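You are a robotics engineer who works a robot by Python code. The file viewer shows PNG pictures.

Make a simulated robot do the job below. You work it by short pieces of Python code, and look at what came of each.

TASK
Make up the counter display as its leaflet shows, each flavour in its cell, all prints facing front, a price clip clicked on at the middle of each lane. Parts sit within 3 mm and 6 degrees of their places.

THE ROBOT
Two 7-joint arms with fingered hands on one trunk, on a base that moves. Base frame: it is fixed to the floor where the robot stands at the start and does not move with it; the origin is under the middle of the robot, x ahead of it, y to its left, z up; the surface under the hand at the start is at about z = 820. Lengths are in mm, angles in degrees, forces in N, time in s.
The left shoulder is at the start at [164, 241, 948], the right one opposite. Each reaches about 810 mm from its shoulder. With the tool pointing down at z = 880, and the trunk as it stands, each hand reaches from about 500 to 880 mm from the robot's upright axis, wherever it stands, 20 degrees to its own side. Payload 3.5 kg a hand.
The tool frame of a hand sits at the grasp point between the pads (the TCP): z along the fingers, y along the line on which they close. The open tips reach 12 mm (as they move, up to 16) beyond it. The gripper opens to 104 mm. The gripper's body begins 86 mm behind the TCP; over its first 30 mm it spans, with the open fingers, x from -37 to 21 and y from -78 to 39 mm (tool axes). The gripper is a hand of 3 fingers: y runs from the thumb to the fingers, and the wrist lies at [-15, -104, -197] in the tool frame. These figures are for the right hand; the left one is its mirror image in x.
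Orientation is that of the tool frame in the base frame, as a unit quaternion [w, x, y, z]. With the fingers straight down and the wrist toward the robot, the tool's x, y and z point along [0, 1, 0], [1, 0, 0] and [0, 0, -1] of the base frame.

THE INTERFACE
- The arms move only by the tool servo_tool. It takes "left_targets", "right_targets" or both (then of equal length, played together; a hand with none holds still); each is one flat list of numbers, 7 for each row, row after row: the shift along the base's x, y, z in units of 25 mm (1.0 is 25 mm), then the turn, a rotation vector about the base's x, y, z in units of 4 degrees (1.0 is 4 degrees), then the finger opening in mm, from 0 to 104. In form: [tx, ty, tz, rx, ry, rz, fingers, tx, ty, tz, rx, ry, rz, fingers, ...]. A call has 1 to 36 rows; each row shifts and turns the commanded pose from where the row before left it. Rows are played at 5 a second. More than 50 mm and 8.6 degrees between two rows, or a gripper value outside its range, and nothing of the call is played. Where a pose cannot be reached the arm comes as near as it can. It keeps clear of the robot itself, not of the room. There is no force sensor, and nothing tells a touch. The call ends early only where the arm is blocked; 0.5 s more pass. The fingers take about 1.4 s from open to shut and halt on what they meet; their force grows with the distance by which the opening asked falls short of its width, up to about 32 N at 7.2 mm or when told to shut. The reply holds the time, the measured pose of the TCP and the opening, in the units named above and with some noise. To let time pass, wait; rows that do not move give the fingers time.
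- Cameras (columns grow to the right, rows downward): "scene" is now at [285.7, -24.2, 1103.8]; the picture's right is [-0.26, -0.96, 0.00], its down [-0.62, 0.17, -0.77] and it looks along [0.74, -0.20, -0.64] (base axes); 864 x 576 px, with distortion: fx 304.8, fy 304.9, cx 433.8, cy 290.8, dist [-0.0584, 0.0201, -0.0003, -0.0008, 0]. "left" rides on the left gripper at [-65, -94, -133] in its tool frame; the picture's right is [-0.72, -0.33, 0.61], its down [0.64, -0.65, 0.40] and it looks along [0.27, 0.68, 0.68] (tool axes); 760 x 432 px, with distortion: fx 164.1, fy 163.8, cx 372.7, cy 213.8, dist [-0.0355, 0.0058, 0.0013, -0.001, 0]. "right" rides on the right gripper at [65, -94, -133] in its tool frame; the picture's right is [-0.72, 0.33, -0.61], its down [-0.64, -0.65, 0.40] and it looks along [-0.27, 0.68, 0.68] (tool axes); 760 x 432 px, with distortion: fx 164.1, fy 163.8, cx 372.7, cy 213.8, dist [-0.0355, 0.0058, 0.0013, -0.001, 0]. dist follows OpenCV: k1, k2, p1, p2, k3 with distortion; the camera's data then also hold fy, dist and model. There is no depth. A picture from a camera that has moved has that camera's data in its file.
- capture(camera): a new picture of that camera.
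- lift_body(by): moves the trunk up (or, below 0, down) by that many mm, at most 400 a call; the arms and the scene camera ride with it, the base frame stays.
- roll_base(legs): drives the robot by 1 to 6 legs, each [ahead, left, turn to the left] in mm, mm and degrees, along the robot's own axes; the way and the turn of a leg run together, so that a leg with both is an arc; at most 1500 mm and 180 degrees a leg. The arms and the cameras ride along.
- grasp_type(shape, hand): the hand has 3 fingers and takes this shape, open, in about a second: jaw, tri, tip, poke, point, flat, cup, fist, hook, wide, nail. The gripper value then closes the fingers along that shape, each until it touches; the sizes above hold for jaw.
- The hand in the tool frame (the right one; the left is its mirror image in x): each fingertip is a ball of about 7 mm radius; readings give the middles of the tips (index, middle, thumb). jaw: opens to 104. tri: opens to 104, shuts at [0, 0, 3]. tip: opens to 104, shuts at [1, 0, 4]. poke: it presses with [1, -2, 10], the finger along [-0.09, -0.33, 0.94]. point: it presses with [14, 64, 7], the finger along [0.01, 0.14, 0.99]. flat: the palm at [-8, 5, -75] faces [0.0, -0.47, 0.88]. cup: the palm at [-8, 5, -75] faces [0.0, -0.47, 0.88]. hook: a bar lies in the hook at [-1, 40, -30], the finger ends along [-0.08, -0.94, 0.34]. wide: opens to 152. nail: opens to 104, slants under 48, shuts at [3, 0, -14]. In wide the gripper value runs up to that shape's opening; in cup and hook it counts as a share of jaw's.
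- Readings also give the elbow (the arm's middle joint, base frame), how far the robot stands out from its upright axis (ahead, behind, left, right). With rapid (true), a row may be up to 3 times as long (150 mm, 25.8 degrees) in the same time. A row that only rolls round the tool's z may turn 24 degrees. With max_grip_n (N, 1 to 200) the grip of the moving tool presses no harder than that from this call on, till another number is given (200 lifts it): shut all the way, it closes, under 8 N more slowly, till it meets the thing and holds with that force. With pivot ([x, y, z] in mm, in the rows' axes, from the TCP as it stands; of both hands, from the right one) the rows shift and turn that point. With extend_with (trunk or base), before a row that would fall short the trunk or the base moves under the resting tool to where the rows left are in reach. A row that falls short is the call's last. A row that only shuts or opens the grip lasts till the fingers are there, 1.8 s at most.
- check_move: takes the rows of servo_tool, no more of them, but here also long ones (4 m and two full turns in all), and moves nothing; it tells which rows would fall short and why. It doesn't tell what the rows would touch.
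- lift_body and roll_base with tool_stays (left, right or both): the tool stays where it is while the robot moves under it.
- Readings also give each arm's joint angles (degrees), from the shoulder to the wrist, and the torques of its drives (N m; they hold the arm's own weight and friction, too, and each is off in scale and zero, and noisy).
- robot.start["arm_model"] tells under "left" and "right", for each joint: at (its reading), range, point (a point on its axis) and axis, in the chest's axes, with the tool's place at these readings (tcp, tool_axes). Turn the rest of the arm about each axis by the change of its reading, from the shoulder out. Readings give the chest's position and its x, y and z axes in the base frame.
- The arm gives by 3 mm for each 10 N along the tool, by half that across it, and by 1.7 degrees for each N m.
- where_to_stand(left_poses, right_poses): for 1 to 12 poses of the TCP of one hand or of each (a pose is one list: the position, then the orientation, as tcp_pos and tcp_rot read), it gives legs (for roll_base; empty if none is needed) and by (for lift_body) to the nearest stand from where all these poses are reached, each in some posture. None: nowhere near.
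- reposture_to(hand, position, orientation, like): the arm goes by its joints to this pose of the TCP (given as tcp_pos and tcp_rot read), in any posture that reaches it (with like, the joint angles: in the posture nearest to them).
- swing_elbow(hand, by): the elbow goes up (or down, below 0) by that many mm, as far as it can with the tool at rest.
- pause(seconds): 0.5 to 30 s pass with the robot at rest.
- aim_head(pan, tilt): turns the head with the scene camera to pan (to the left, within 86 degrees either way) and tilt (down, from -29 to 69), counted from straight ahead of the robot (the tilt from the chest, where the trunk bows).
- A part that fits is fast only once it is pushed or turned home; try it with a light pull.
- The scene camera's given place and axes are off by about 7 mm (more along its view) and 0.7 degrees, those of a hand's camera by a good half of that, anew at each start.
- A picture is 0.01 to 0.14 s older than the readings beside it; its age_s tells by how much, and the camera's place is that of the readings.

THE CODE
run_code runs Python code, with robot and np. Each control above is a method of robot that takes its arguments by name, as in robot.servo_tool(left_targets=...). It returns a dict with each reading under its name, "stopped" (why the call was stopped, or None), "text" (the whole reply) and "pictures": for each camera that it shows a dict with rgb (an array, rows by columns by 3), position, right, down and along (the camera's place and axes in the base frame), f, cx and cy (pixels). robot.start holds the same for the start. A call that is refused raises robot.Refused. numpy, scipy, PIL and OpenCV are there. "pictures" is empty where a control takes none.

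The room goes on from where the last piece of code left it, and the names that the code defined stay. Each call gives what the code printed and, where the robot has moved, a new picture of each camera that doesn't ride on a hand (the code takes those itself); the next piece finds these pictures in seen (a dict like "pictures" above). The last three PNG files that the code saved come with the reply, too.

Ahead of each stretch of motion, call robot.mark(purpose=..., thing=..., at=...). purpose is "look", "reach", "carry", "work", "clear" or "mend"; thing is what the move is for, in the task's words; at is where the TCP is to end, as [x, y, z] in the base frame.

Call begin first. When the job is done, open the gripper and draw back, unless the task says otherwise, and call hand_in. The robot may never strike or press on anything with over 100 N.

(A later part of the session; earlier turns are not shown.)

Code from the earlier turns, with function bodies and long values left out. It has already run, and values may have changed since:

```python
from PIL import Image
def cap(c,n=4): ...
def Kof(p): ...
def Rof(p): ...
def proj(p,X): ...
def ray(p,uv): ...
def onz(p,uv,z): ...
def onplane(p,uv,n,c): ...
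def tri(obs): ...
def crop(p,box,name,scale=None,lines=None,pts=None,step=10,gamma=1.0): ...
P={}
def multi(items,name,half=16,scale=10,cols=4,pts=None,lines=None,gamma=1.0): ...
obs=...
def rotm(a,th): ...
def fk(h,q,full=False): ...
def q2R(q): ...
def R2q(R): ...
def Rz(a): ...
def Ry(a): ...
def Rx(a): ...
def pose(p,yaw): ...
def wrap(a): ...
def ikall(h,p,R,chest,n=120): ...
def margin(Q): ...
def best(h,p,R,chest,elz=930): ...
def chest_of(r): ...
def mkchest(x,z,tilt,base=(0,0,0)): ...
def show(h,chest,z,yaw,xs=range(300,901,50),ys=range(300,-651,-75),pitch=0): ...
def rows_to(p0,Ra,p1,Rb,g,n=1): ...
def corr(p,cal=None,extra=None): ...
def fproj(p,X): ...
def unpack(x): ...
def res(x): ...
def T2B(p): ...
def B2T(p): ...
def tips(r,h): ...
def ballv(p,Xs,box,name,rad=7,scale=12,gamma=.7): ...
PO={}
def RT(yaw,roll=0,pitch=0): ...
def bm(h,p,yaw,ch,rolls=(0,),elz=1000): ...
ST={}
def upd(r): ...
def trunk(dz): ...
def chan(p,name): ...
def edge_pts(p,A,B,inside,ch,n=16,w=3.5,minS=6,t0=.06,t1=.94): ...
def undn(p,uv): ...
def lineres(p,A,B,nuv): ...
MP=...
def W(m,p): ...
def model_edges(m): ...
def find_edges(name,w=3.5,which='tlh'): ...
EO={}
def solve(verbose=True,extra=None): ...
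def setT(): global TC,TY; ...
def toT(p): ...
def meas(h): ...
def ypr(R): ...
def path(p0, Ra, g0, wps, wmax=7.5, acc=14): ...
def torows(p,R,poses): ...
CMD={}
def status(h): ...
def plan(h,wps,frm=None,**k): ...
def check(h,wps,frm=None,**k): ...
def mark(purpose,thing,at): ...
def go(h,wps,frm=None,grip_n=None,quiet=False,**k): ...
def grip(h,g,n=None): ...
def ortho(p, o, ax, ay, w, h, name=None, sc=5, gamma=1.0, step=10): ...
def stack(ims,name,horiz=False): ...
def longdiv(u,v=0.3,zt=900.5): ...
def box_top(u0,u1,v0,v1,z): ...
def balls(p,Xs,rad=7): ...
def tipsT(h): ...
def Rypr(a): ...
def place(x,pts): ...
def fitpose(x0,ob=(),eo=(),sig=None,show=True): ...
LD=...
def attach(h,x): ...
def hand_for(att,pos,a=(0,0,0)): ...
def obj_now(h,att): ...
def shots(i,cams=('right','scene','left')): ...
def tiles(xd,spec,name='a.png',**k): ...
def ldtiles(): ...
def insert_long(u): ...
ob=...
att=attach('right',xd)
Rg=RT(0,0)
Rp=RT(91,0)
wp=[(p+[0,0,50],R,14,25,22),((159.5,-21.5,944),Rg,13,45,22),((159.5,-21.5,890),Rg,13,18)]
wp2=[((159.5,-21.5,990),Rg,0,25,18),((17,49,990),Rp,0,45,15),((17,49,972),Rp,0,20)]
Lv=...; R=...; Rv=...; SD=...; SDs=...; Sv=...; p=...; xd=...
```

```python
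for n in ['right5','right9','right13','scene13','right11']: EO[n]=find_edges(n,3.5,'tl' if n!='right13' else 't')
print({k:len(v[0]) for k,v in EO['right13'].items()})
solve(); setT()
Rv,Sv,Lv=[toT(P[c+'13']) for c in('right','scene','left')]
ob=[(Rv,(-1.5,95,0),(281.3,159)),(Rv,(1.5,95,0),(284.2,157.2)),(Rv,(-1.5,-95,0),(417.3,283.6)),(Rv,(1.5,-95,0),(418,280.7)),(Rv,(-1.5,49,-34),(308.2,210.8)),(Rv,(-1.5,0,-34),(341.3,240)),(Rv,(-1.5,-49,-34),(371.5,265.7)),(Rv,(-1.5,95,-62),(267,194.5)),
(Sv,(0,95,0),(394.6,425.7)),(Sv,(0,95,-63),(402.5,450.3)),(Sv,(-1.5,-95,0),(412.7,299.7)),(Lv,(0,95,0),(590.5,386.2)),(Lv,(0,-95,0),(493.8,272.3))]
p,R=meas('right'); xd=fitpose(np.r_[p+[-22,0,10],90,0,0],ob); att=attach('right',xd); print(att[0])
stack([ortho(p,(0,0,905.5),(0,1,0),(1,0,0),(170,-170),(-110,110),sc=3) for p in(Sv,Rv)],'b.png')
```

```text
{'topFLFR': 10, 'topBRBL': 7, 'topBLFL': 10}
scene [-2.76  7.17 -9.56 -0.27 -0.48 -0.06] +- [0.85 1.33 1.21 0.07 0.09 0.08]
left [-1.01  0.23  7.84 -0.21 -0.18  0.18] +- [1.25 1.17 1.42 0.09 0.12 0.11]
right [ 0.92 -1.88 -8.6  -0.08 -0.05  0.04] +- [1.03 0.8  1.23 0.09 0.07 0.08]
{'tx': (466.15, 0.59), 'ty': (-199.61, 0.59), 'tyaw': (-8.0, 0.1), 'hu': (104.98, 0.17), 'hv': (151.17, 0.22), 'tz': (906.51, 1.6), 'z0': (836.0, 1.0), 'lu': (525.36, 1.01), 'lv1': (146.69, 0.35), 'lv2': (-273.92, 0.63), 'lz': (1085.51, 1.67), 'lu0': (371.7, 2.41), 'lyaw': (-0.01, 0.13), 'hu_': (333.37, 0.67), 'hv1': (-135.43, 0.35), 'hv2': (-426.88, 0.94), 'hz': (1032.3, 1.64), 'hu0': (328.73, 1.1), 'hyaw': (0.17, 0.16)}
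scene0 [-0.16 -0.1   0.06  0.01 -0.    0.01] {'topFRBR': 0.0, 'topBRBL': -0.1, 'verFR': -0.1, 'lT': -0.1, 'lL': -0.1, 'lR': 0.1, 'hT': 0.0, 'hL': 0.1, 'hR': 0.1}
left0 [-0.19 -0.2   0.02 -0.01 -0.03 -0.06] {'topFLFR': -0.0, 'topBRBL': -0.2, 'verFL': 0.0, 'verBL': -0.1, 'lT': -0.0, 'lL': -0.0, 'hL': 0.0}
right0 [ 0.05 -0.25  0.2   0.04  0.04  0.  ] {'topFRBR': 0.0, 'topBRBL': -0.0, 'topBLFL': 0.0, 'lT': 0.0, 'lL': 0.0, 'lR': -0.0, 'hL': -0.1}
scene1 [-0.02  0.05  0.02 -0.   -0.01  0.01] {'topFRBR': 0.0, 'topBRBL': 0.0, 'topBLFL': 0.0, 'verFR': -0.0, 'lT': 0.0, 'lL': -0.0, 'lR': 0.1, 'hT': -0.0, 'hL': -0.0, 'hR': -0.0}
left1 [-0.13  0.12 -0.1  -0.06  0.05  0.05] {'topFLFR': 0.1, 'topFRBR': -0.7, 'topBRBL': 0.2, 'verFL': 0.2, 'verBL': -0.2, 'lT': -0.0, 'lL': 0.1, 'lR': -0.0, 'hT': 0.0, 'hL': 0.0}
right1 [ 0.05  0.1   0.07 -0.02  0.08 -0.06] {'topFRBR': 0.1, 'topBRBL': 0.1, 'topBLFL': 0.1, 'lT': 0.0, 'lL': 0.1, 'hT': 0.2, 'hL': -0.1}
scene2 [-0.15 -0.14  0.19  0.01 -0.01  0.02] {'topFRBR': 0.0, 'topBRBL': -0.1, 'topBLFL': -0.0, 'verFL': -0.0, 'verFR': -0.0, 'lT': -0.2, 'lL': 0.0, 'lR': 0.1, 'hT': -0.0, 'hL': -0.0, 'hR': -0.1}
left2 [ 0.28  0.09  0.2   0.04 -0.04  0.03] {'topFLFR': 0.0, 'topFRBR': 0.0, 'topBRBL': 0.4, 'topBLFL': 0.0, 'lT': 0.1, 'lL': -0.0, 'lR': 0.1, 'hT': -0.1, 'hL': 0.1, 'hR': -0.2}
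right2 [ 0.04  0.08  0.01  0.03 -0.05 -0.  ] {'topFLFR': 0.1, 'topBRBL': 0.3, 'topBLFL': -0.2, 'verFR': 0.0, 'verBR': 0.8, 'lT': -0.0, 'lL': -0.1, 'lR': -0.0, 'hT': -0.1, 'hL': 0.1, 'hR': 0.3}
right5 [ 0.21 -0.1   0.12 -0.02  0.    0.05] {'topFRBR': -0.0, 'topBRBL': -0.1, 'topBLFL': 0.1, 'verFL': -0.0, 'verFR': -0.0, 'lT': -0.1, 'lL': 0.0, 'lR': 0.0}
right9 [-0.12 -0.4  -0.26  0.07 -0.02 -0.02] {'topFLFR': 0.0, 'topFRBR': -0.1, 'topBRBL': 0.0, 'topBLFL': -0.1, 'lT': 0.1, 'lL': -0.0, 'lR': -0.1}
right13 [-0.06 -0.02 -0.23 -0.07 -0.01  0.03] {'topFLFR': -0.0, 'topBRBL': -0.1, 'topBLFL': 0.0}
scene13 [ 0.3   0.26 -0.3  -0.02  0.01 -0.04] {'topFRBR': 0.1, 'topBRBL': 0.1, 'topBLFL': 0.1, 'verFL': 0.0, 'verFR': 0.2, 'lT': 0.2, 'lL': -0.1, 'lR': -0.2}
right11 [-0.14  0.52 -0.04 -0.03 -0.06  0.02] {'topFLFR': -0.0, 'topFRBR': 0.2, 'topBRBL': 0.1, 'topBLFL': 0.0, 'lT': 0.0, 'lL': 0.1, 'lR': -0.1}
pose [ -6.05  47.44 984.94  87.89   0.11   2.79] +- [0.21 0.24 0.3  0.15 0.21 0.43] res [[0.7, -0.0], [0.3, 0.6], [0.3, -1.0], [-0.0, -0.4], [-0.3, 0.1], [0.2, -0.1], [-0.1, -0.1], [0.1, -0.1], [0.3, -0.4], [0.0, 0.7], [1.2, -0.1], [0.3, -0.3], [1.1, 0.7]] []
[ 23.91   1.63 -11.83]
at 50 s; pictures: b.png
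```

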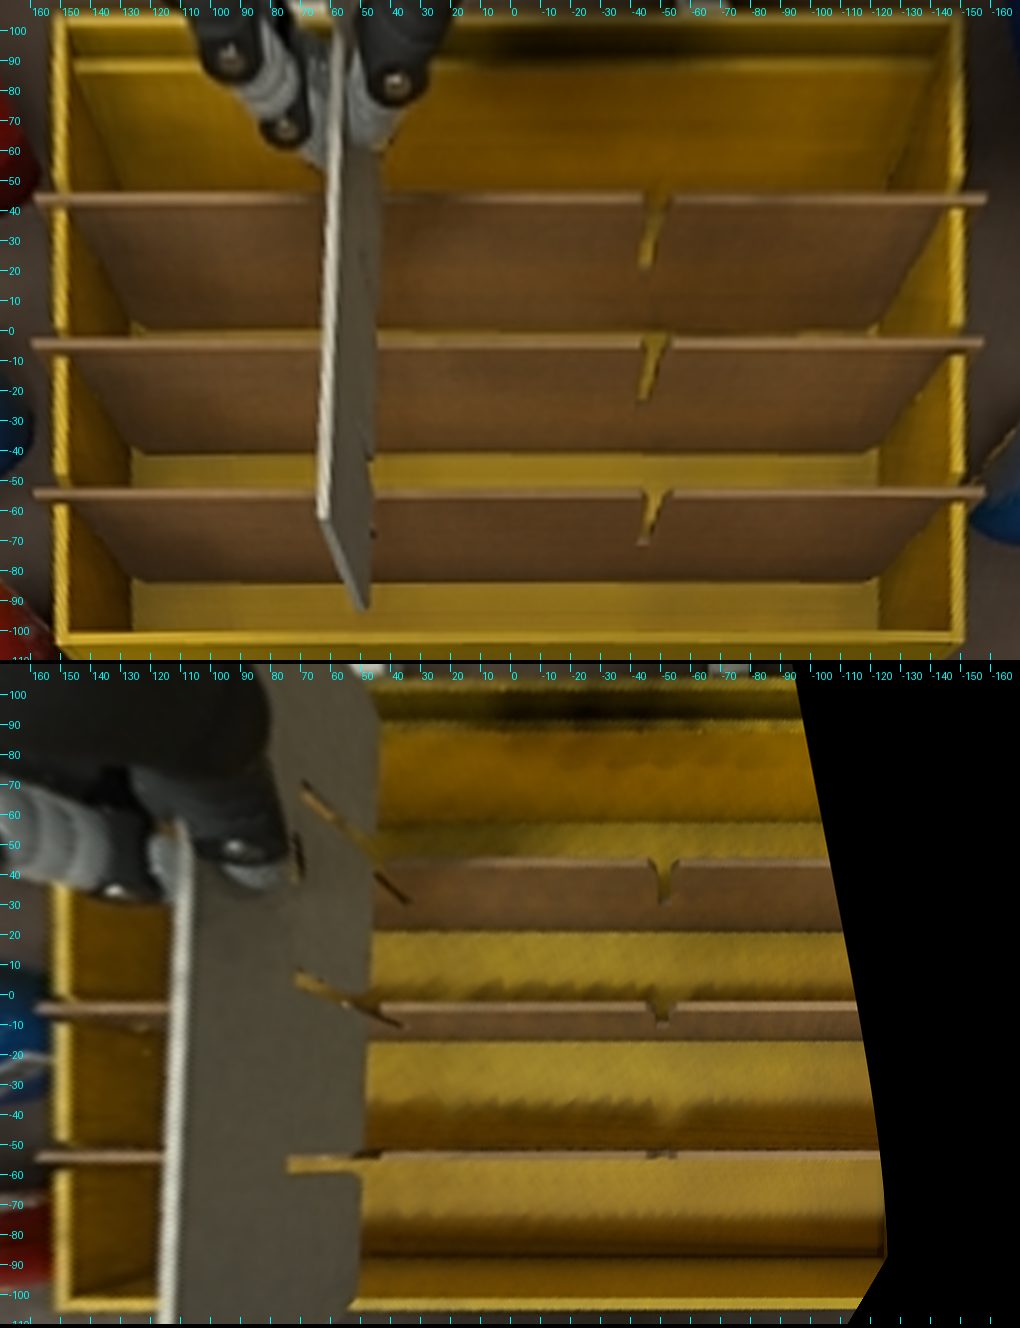

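```python
def insert_short(v):
    a=(90,0,0)
    mark('work','short divider',hand_for(att,(-5,v,905),a)[0])
    go('right',[(*hand_for(att,(-5,v,980),a),0,6,2),(*hand_for(att,(-5,v,965),a),0,6,3),(*hand_for(att,(-5,v,905),a),0,10)])
    xd=obj_now('right',att);print(xd, ST['right_joint torques'])
    return xd
xd=insert_short(49)
Rv,Sv,Lv=shots(14)
xd=np.array([-5,49,906.3,90,0,0]);ls=[place(xd,SD)]
crop(Rv,(200,100,520,380),'a.png',scale=4,lines=ls,gamma=.8)
crop(Sv,(310,300,580,490),'b.png',scale=5,lines=ls,gamma=.8)
```

```text
right T [ 20.53  49.04 894.1 ] ypr [93.3   0.12 -2.86] w 0.0 q [ 98.  24. -93. 100. 100. -48. -22.] elb [ -47. -328. 1105.] t 52.8
[ -3.38  48.71 906.05  90.2    0.37   0.05] [12.89, 0.18, 5.65, 0.05, -0.24, 0.56, 0.01]
at 53 s; pictures: scene, a.png, b.png
```

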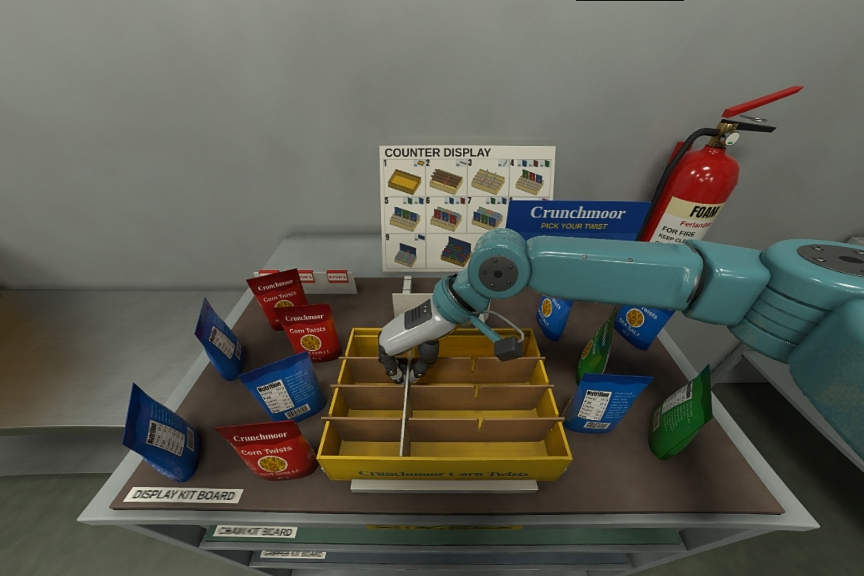

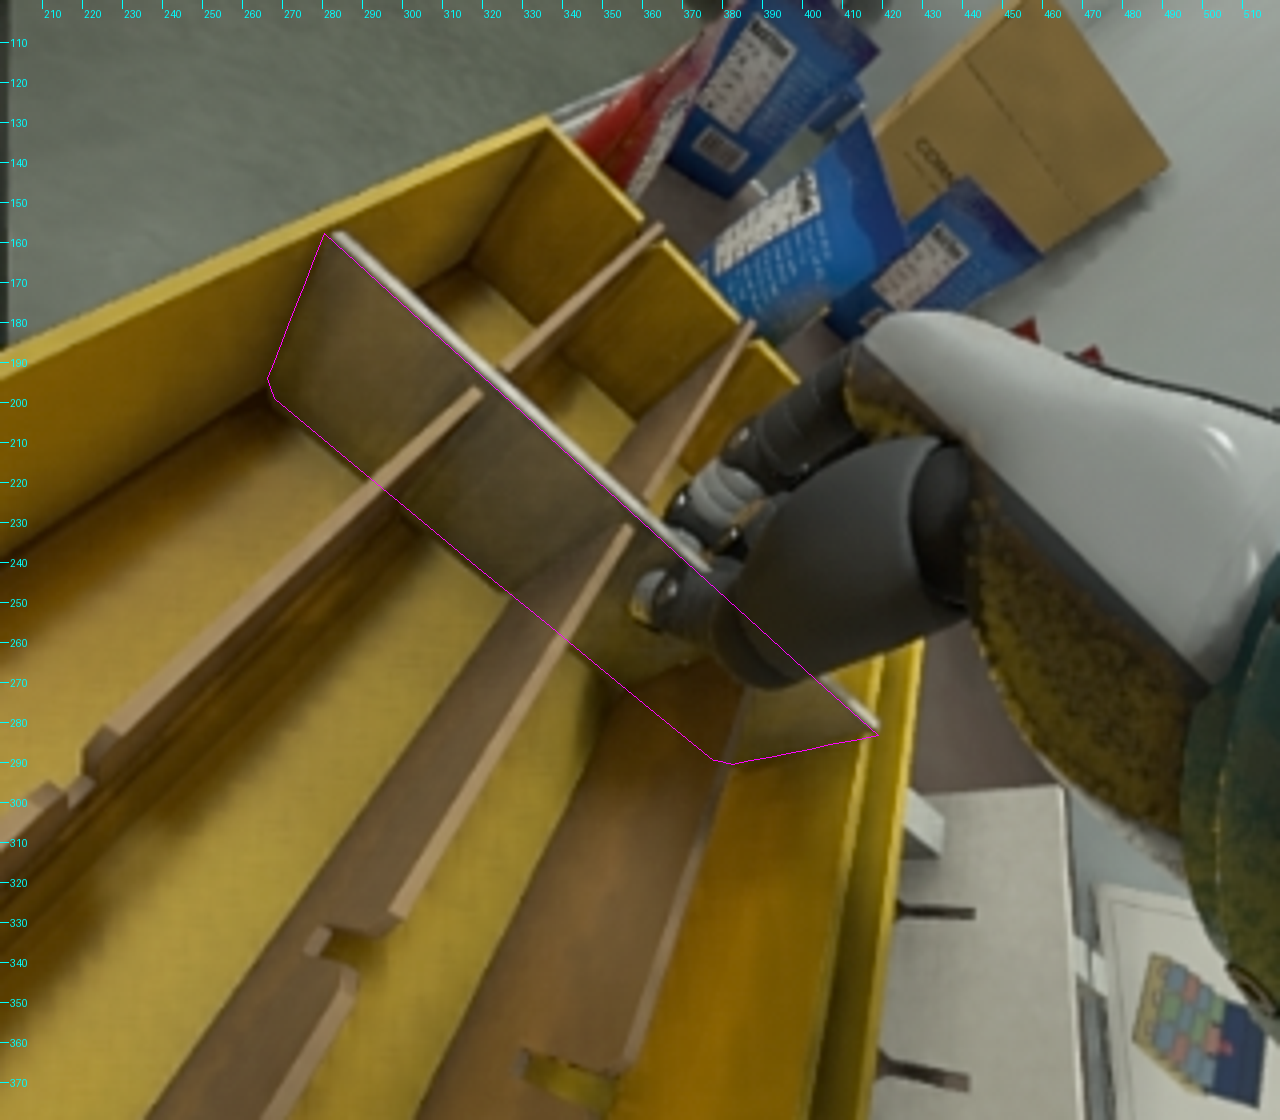

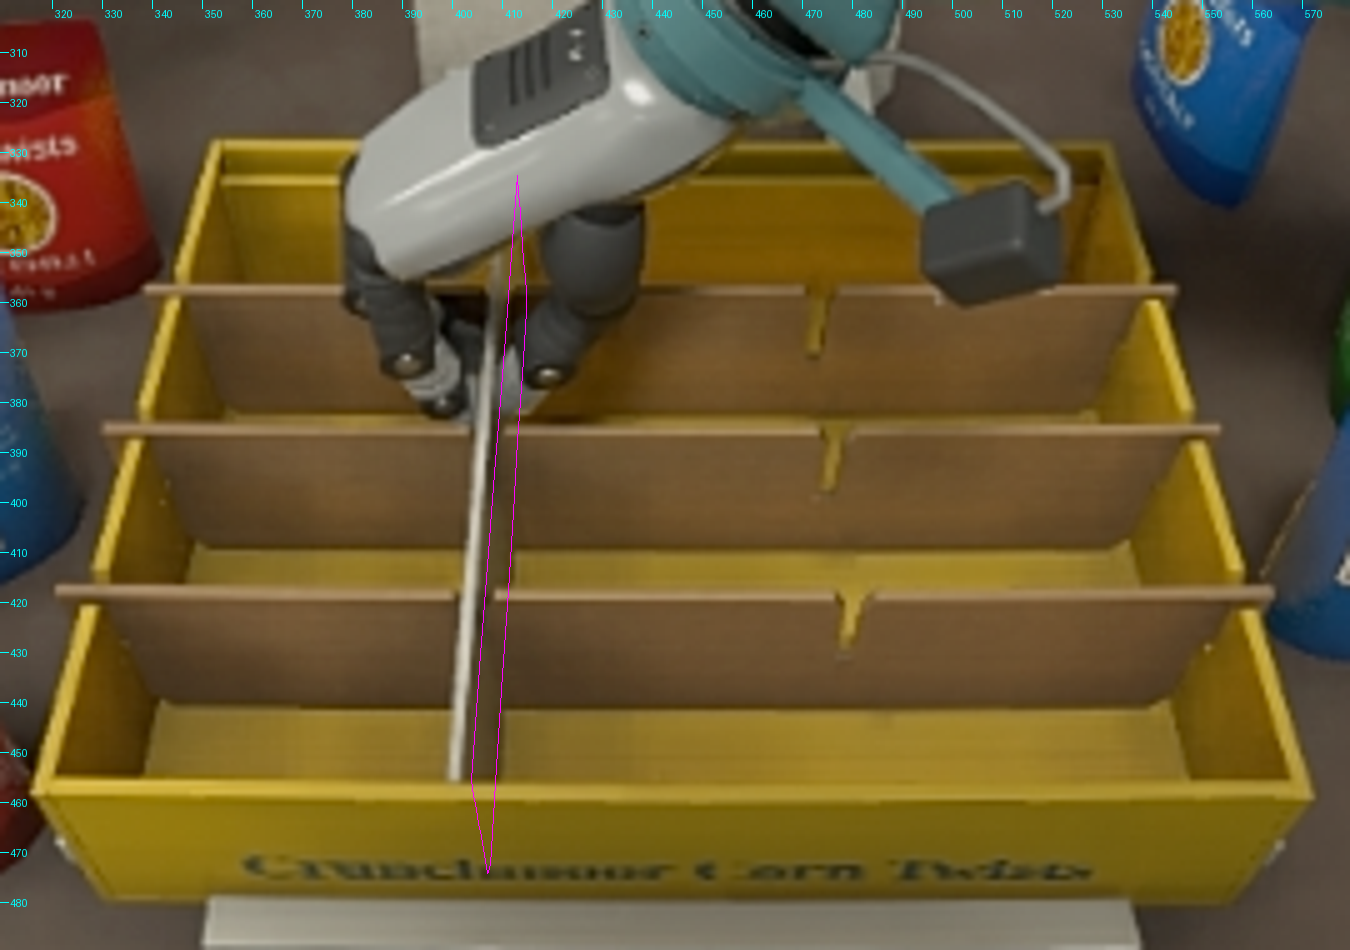

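```python
p,R=CMD['right']
Rg=RT(0,0); Rp=RT(92,0)
mark('clear','short divider',p+[0,0,50])
grip('right',15)
wp=[(p+[0,0,50],R,15,25,22),((193,-21.8,945),Rg,15,45,22),((193,-21.8,891),Rg,15,18)]
wp2=[((193,-21.8,991),Rg,0,25,18),((18,-49,991),Rp,0,45,15),((18,-49,973),Rp,0,20)]
if check('right',wp+wp2+[((18,-49,893),Rp,0,20)],frm=(p,R)):
    mark('reach','short divider',wp[-1][0])
    go('right',wp,frm=(p,R))
    grip('right',0)
    mark('carry','short divider',wp2[-1][0])
    go('right',wp2,frm=CMD['right'])
    Rv,Sv,Lv=shots(15)
    p,R=meas('right'); xd=np.r_[p+[-23,0,11],90,0,0]
    ls=[place(xd,SD)]+[place(xd,s) for s in SDs]
    tiles(xd,[(Rv,(0,95,0)),(Rv,(0,95,-60)),(Rv,(0,49,-40)),(Rv,(0,-95,0)),(Rv,(0,-95,-60)),(Rv,(0,0,-40))],'a.png',half=20,scale=12,cols=3,gamma=.8)
    tiles(xd,[(Sv,(0,95,-30)),(Sv,(0,-95,-20)),(Lv,(0,95,-20)),(Lv,(0,-95,-20))],'b.png',half=24,scale=10,cols=2,lines=ls,gamma=.8)
```

```text
right T [ 20.57  49.45 894.3 ] ypr [93.3  -0.24 -2.65] w 17.6 q [ 98.  23. -93. 101. 100. -48. -21.] elb [ -50. -326. 1108.] t 54.2
  tips [[5.8, 14.3, 4.5], [-11.5, 14.0, 2.5], [0.5, -15.9, 2.0]]
20 rows: every row is in reach
right T [194.85 -21.57 889.6 ] ypr [0.3  0.08 0.09] w 17.8 q [ 108.   14. -106.   84.   60.  -66.   80.] elb [ -36. -281. 1146.] t 58.4
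right T [195.22 -22.03 889.5 ] ypr [0.14 0.   0.  ] w 1.9 q [ 108.   14. -106.   84.   60.  -66.   81.] elb [ -36. -281. 1146.] t 59.9
  tips [[6.7, 5.3, 2.9], [-9.6, 4.5, 3.1], [1.0, -7.7, 2.7]]
right T [ 17.56 -48.42 972.8 ] ypr [91.81 -0.23  0.1 ] w 0.9 q [105.  40. -85. 109. 110. -61. -25.] elb [ -85. -404. 1138.] t 63.9
at 64 s; pictures: scene, a.png, b.png
```

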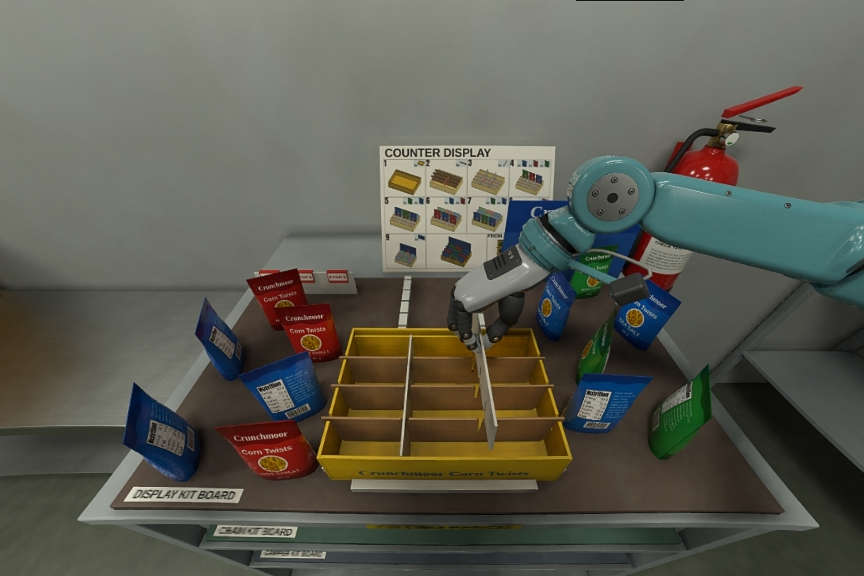

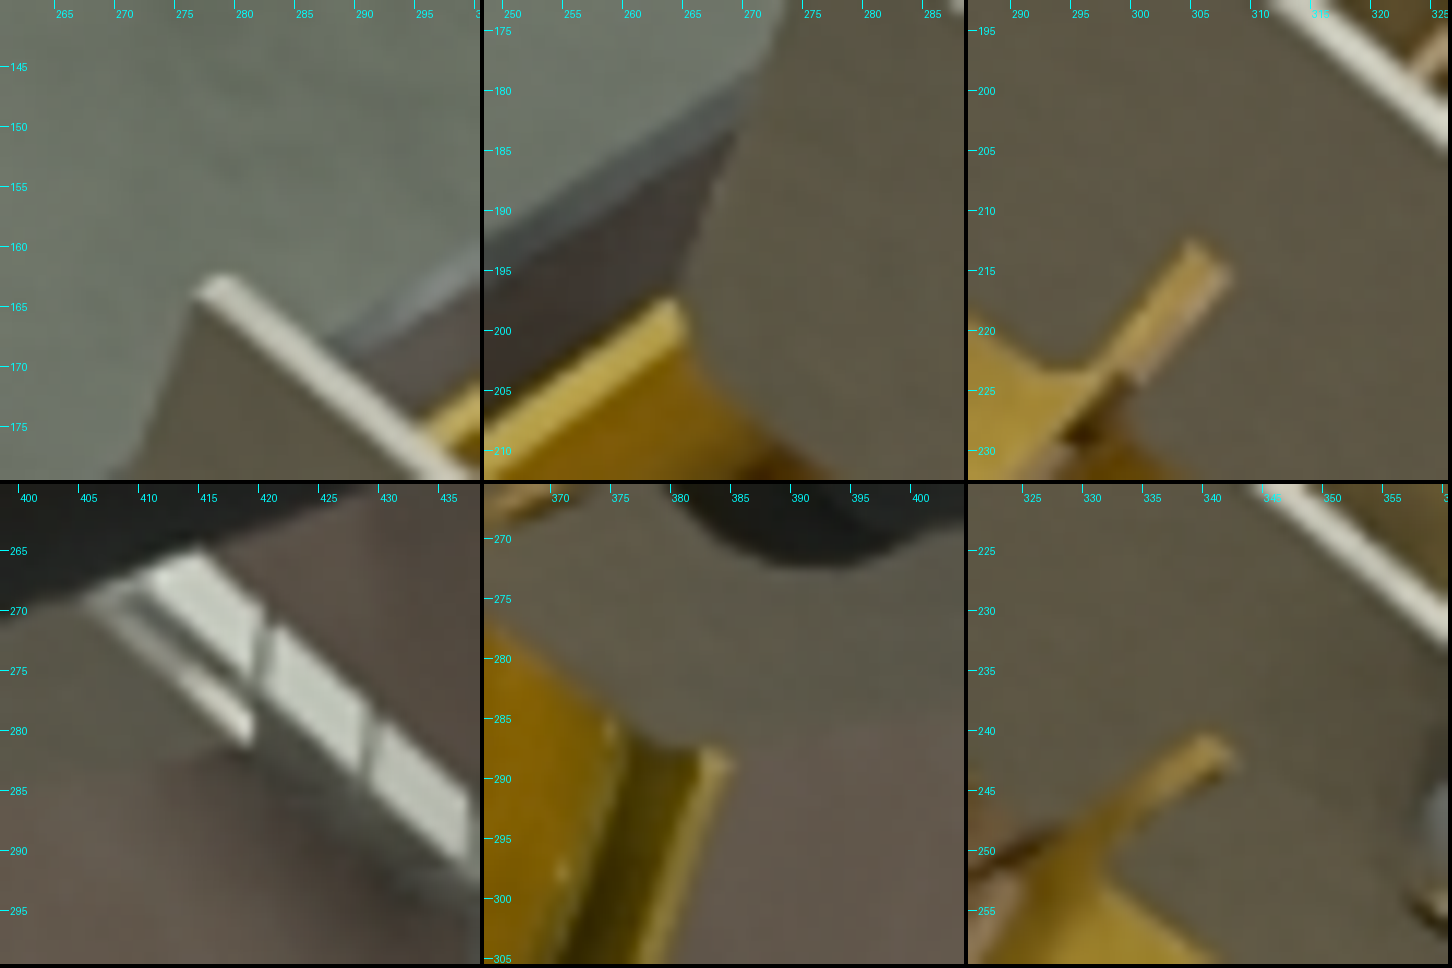

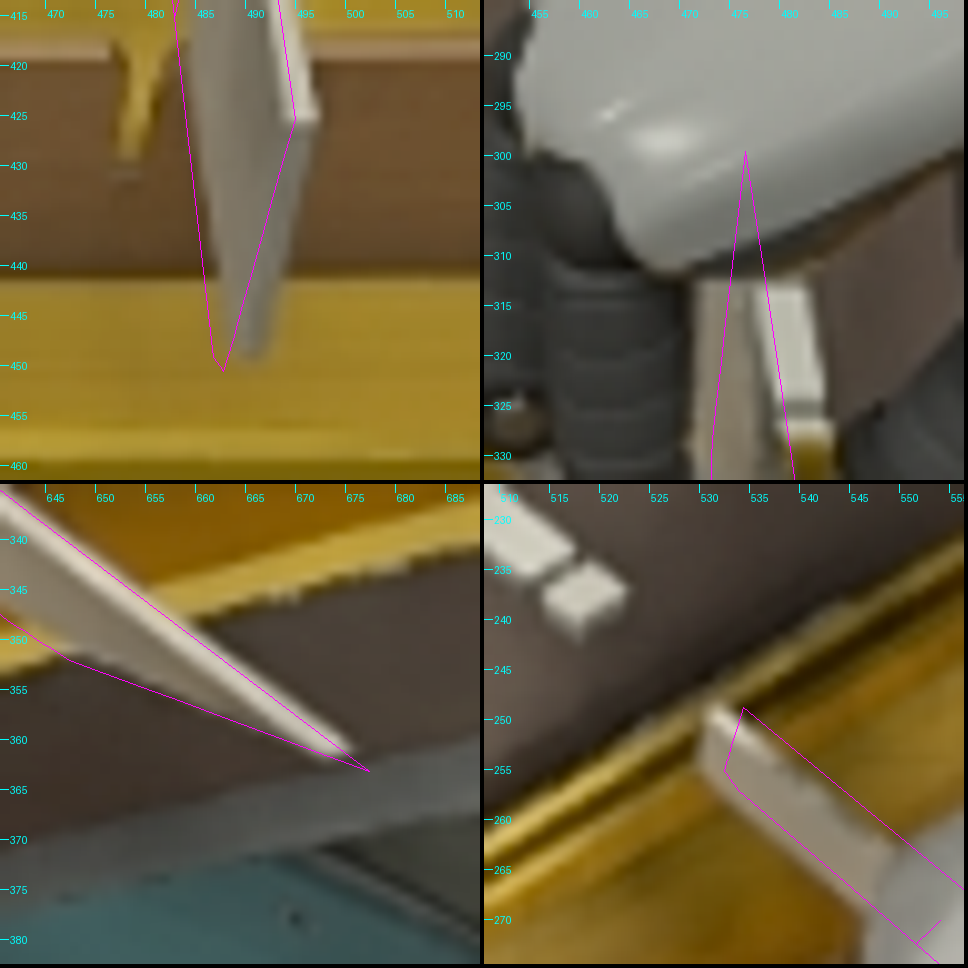

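```python
ob=[(Rv,(-1.5,95,0),(276.3,164)),(Rv,(1.5,95,0),(279.3,161.8)),(Rv,(-1.5,-95,0),(419.3,281.6)),(Rv,(1.5,-95,0),(419.8,278.8)),(Rv,(-1.5,49,-34),(306.8,213.5)),(Rv,(-1.5,0,-34),(342,241.3)),(Rv,(-1.5,95,-62),(264.5,197)),(Rv,(-1.5,-95,-62),(381.5,287.5)),
(Sv,(0,95,0),(495.8,425.8)),(Sv,(0,95,-63),(490.7,449.3)),(Lv,(0,95,0),(674.7,361.8)),(Lv,(0,-95,0),(531.3,248.6))]
xd=fitpose(xd,ob); att=attach('right',xd); print(att[0])
assert abs(xd[3]-90)<5 and abs(xd[4])<1.5 and abs(xd[5])<7
xd=insert_short(-49.2)
Rv,Sv,Lv=shots(16)
xd=np.array([-5,-49,906.3,90,0,0]);ls=[place(xd,SD)]
crop(Rv,(200,100,520,380),'a.png',scale=4,lines=ls,gamma=.8)
crop(Sv,(310,300,580,490),'b.png',scale=5,gamma=.8)
```

```text
pose [ -4.62 -49.27 982.39  91.16  -0.26   1.74] +- [0.19 0.24 0.28 0.14 0.19 0.38] res [[1.7, -0.2], [1.1, 0.6], [-0.8, -0.6], [-1.0, -0.2], [0.1, 0.6], [-0.3, 0.2], [0.5, 1.4], [1.9, 0.3], [0.1, -0.3], [-0.5, 1.3], [1.7, -0.1], [1.6, 0.8]] []
[22.16 -0.17 -9.68]
right T [ 18.65 -48.26 895.9 ] ypr [90.67  0.45 -1.58] w 0.9 q [ 97.  41. -90. 110. 103. -53. -27.] elb [ -87. -410. 1100.] t 66.4
[ -3.42 -48.96 905.74  90.02   0.44   0.07] [11.96, 0.1, 6.31, 0.38, 0.23, 0.54, 0.08]
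at 66 s; pictures: scene, a.png, b.png
```

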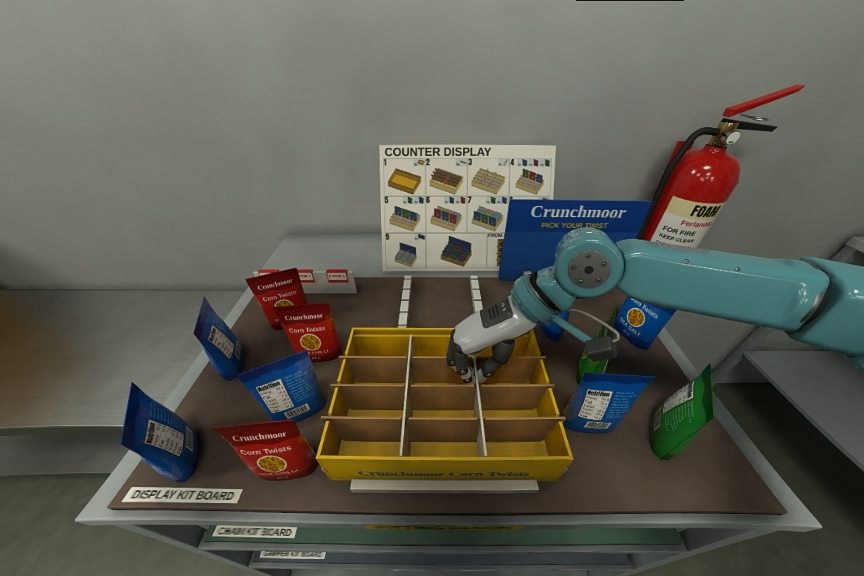

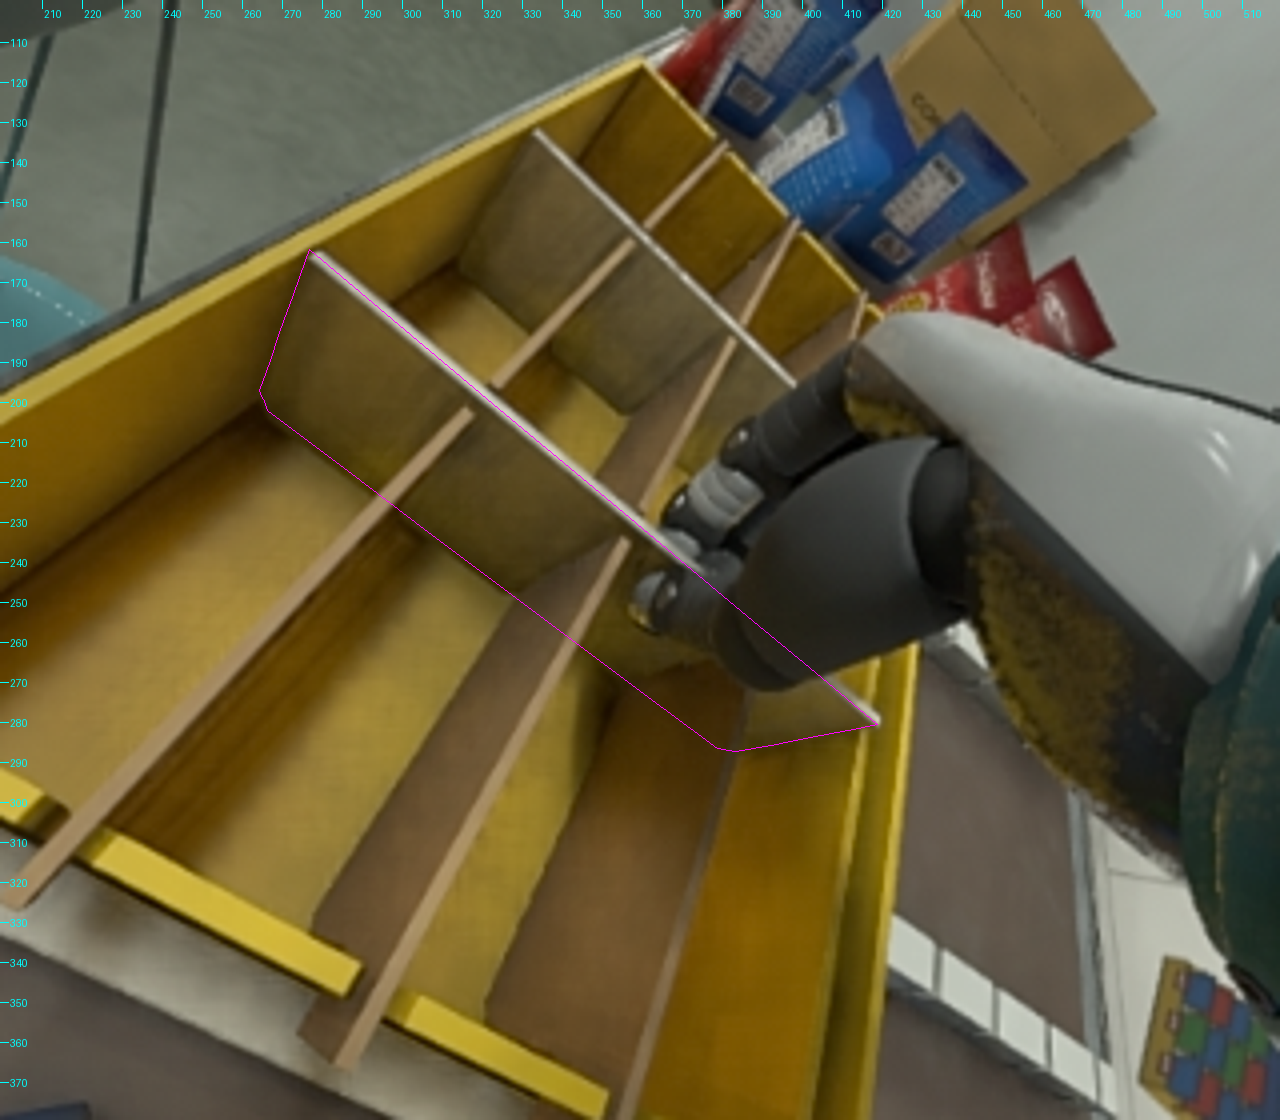

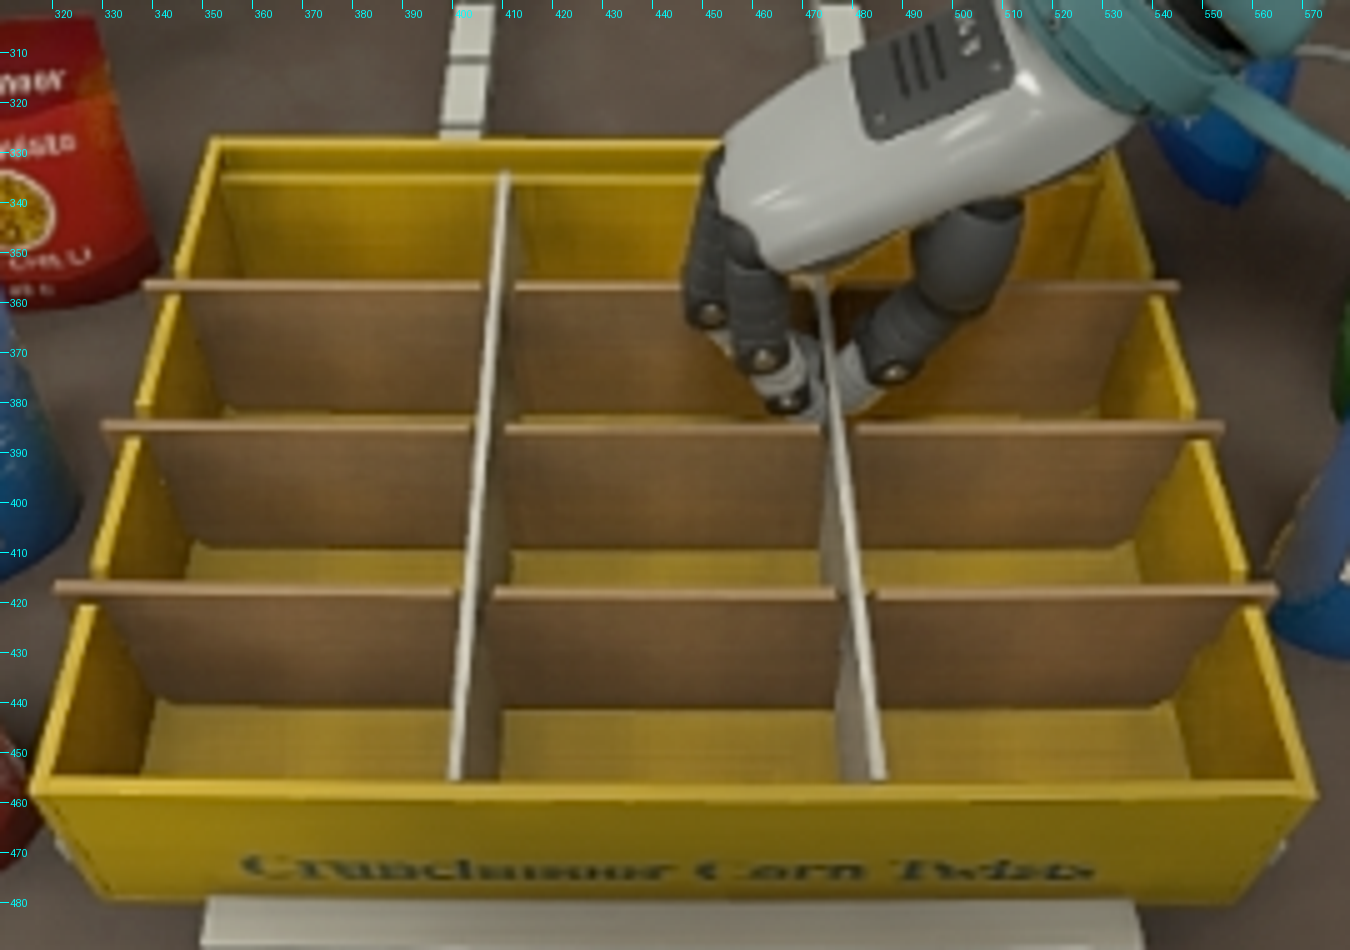

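```python
lu0,lu,lz=MP['lu0'],MP['lu'],MP['lz']
ay=np.array([lu-lu0,0,lz-820]);Ln=np.linalg.norm(ay);ay/=Ln
ims=[ortho(toT(P[n]),(lu0,0,820),(0,1,0),ay,(150,-280),(0,Ln+5),sc=2.3,step=50) for n in('scene0','scene16','right9','left0')]
stack([stack(ims[:2],None,True),stack(ims[2:],None,True)],'a.png')
PICK={}
for k in PO:
    for e in 'ab':
        o=[(toT(p),uv) for p,uv in obs[k+e]]
        PICK[k+e]=o
S2T=toT(P['scene2']);L2T=toT(P['left2']);R2T=toT(P['right2'])
for k in ['B3a','B3b','R2a','R2b','R3a','R3b','R1a','R1b','B1a','B1b']: print(k,*tri(PICK[k]))
stack([stack([ortho(p,(0,0,957),(0,1,0),(1,0,0),(-150,-420),(-110,320),sc=2,step=20) for p in(S2T,L2T,R2T)],None,True)],'b.png')
```

```text
B3a [-26.83 262.46 957.75] [-0.3  0.1  0.4 -0.5  0.  -0. ]
B3b [ 15.69 185.83 957.02] [-0.8 -0.1  0.7 -0.3  0.1  0.5]
R2a [100.08 268.48 957.16] [-0.1 -0.   0.1 -0.1 -0.   0.1]
R2b [110.21 181.58 957.27] [-0.2  0.1  0.2 -0.2  0.  -0. ]
R3a [171.33 347.25 957.6 ] [ 0.1 -0.1 -0.1  0.5  0.2 -0.1]
R3b [207.39 267.7  956.83] [-0.   0.3  0.1 -0.5 -0.  -0.3]
R1a [-93.37 257.42 956.58] [-0.5  0.2  0.7 -1.1]
R1b [-83.2  169.42 957.26] [-0.3  0.1  0.3 -0.5]
B1a [-112.46  347.07  956.96] [ 0.1 -0.  -0.1  0.2]
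B1b [-37.78 393.54 957.06] [-0.  0.  0. -0.]
at 66 s; pictures: a.png, b.png
```

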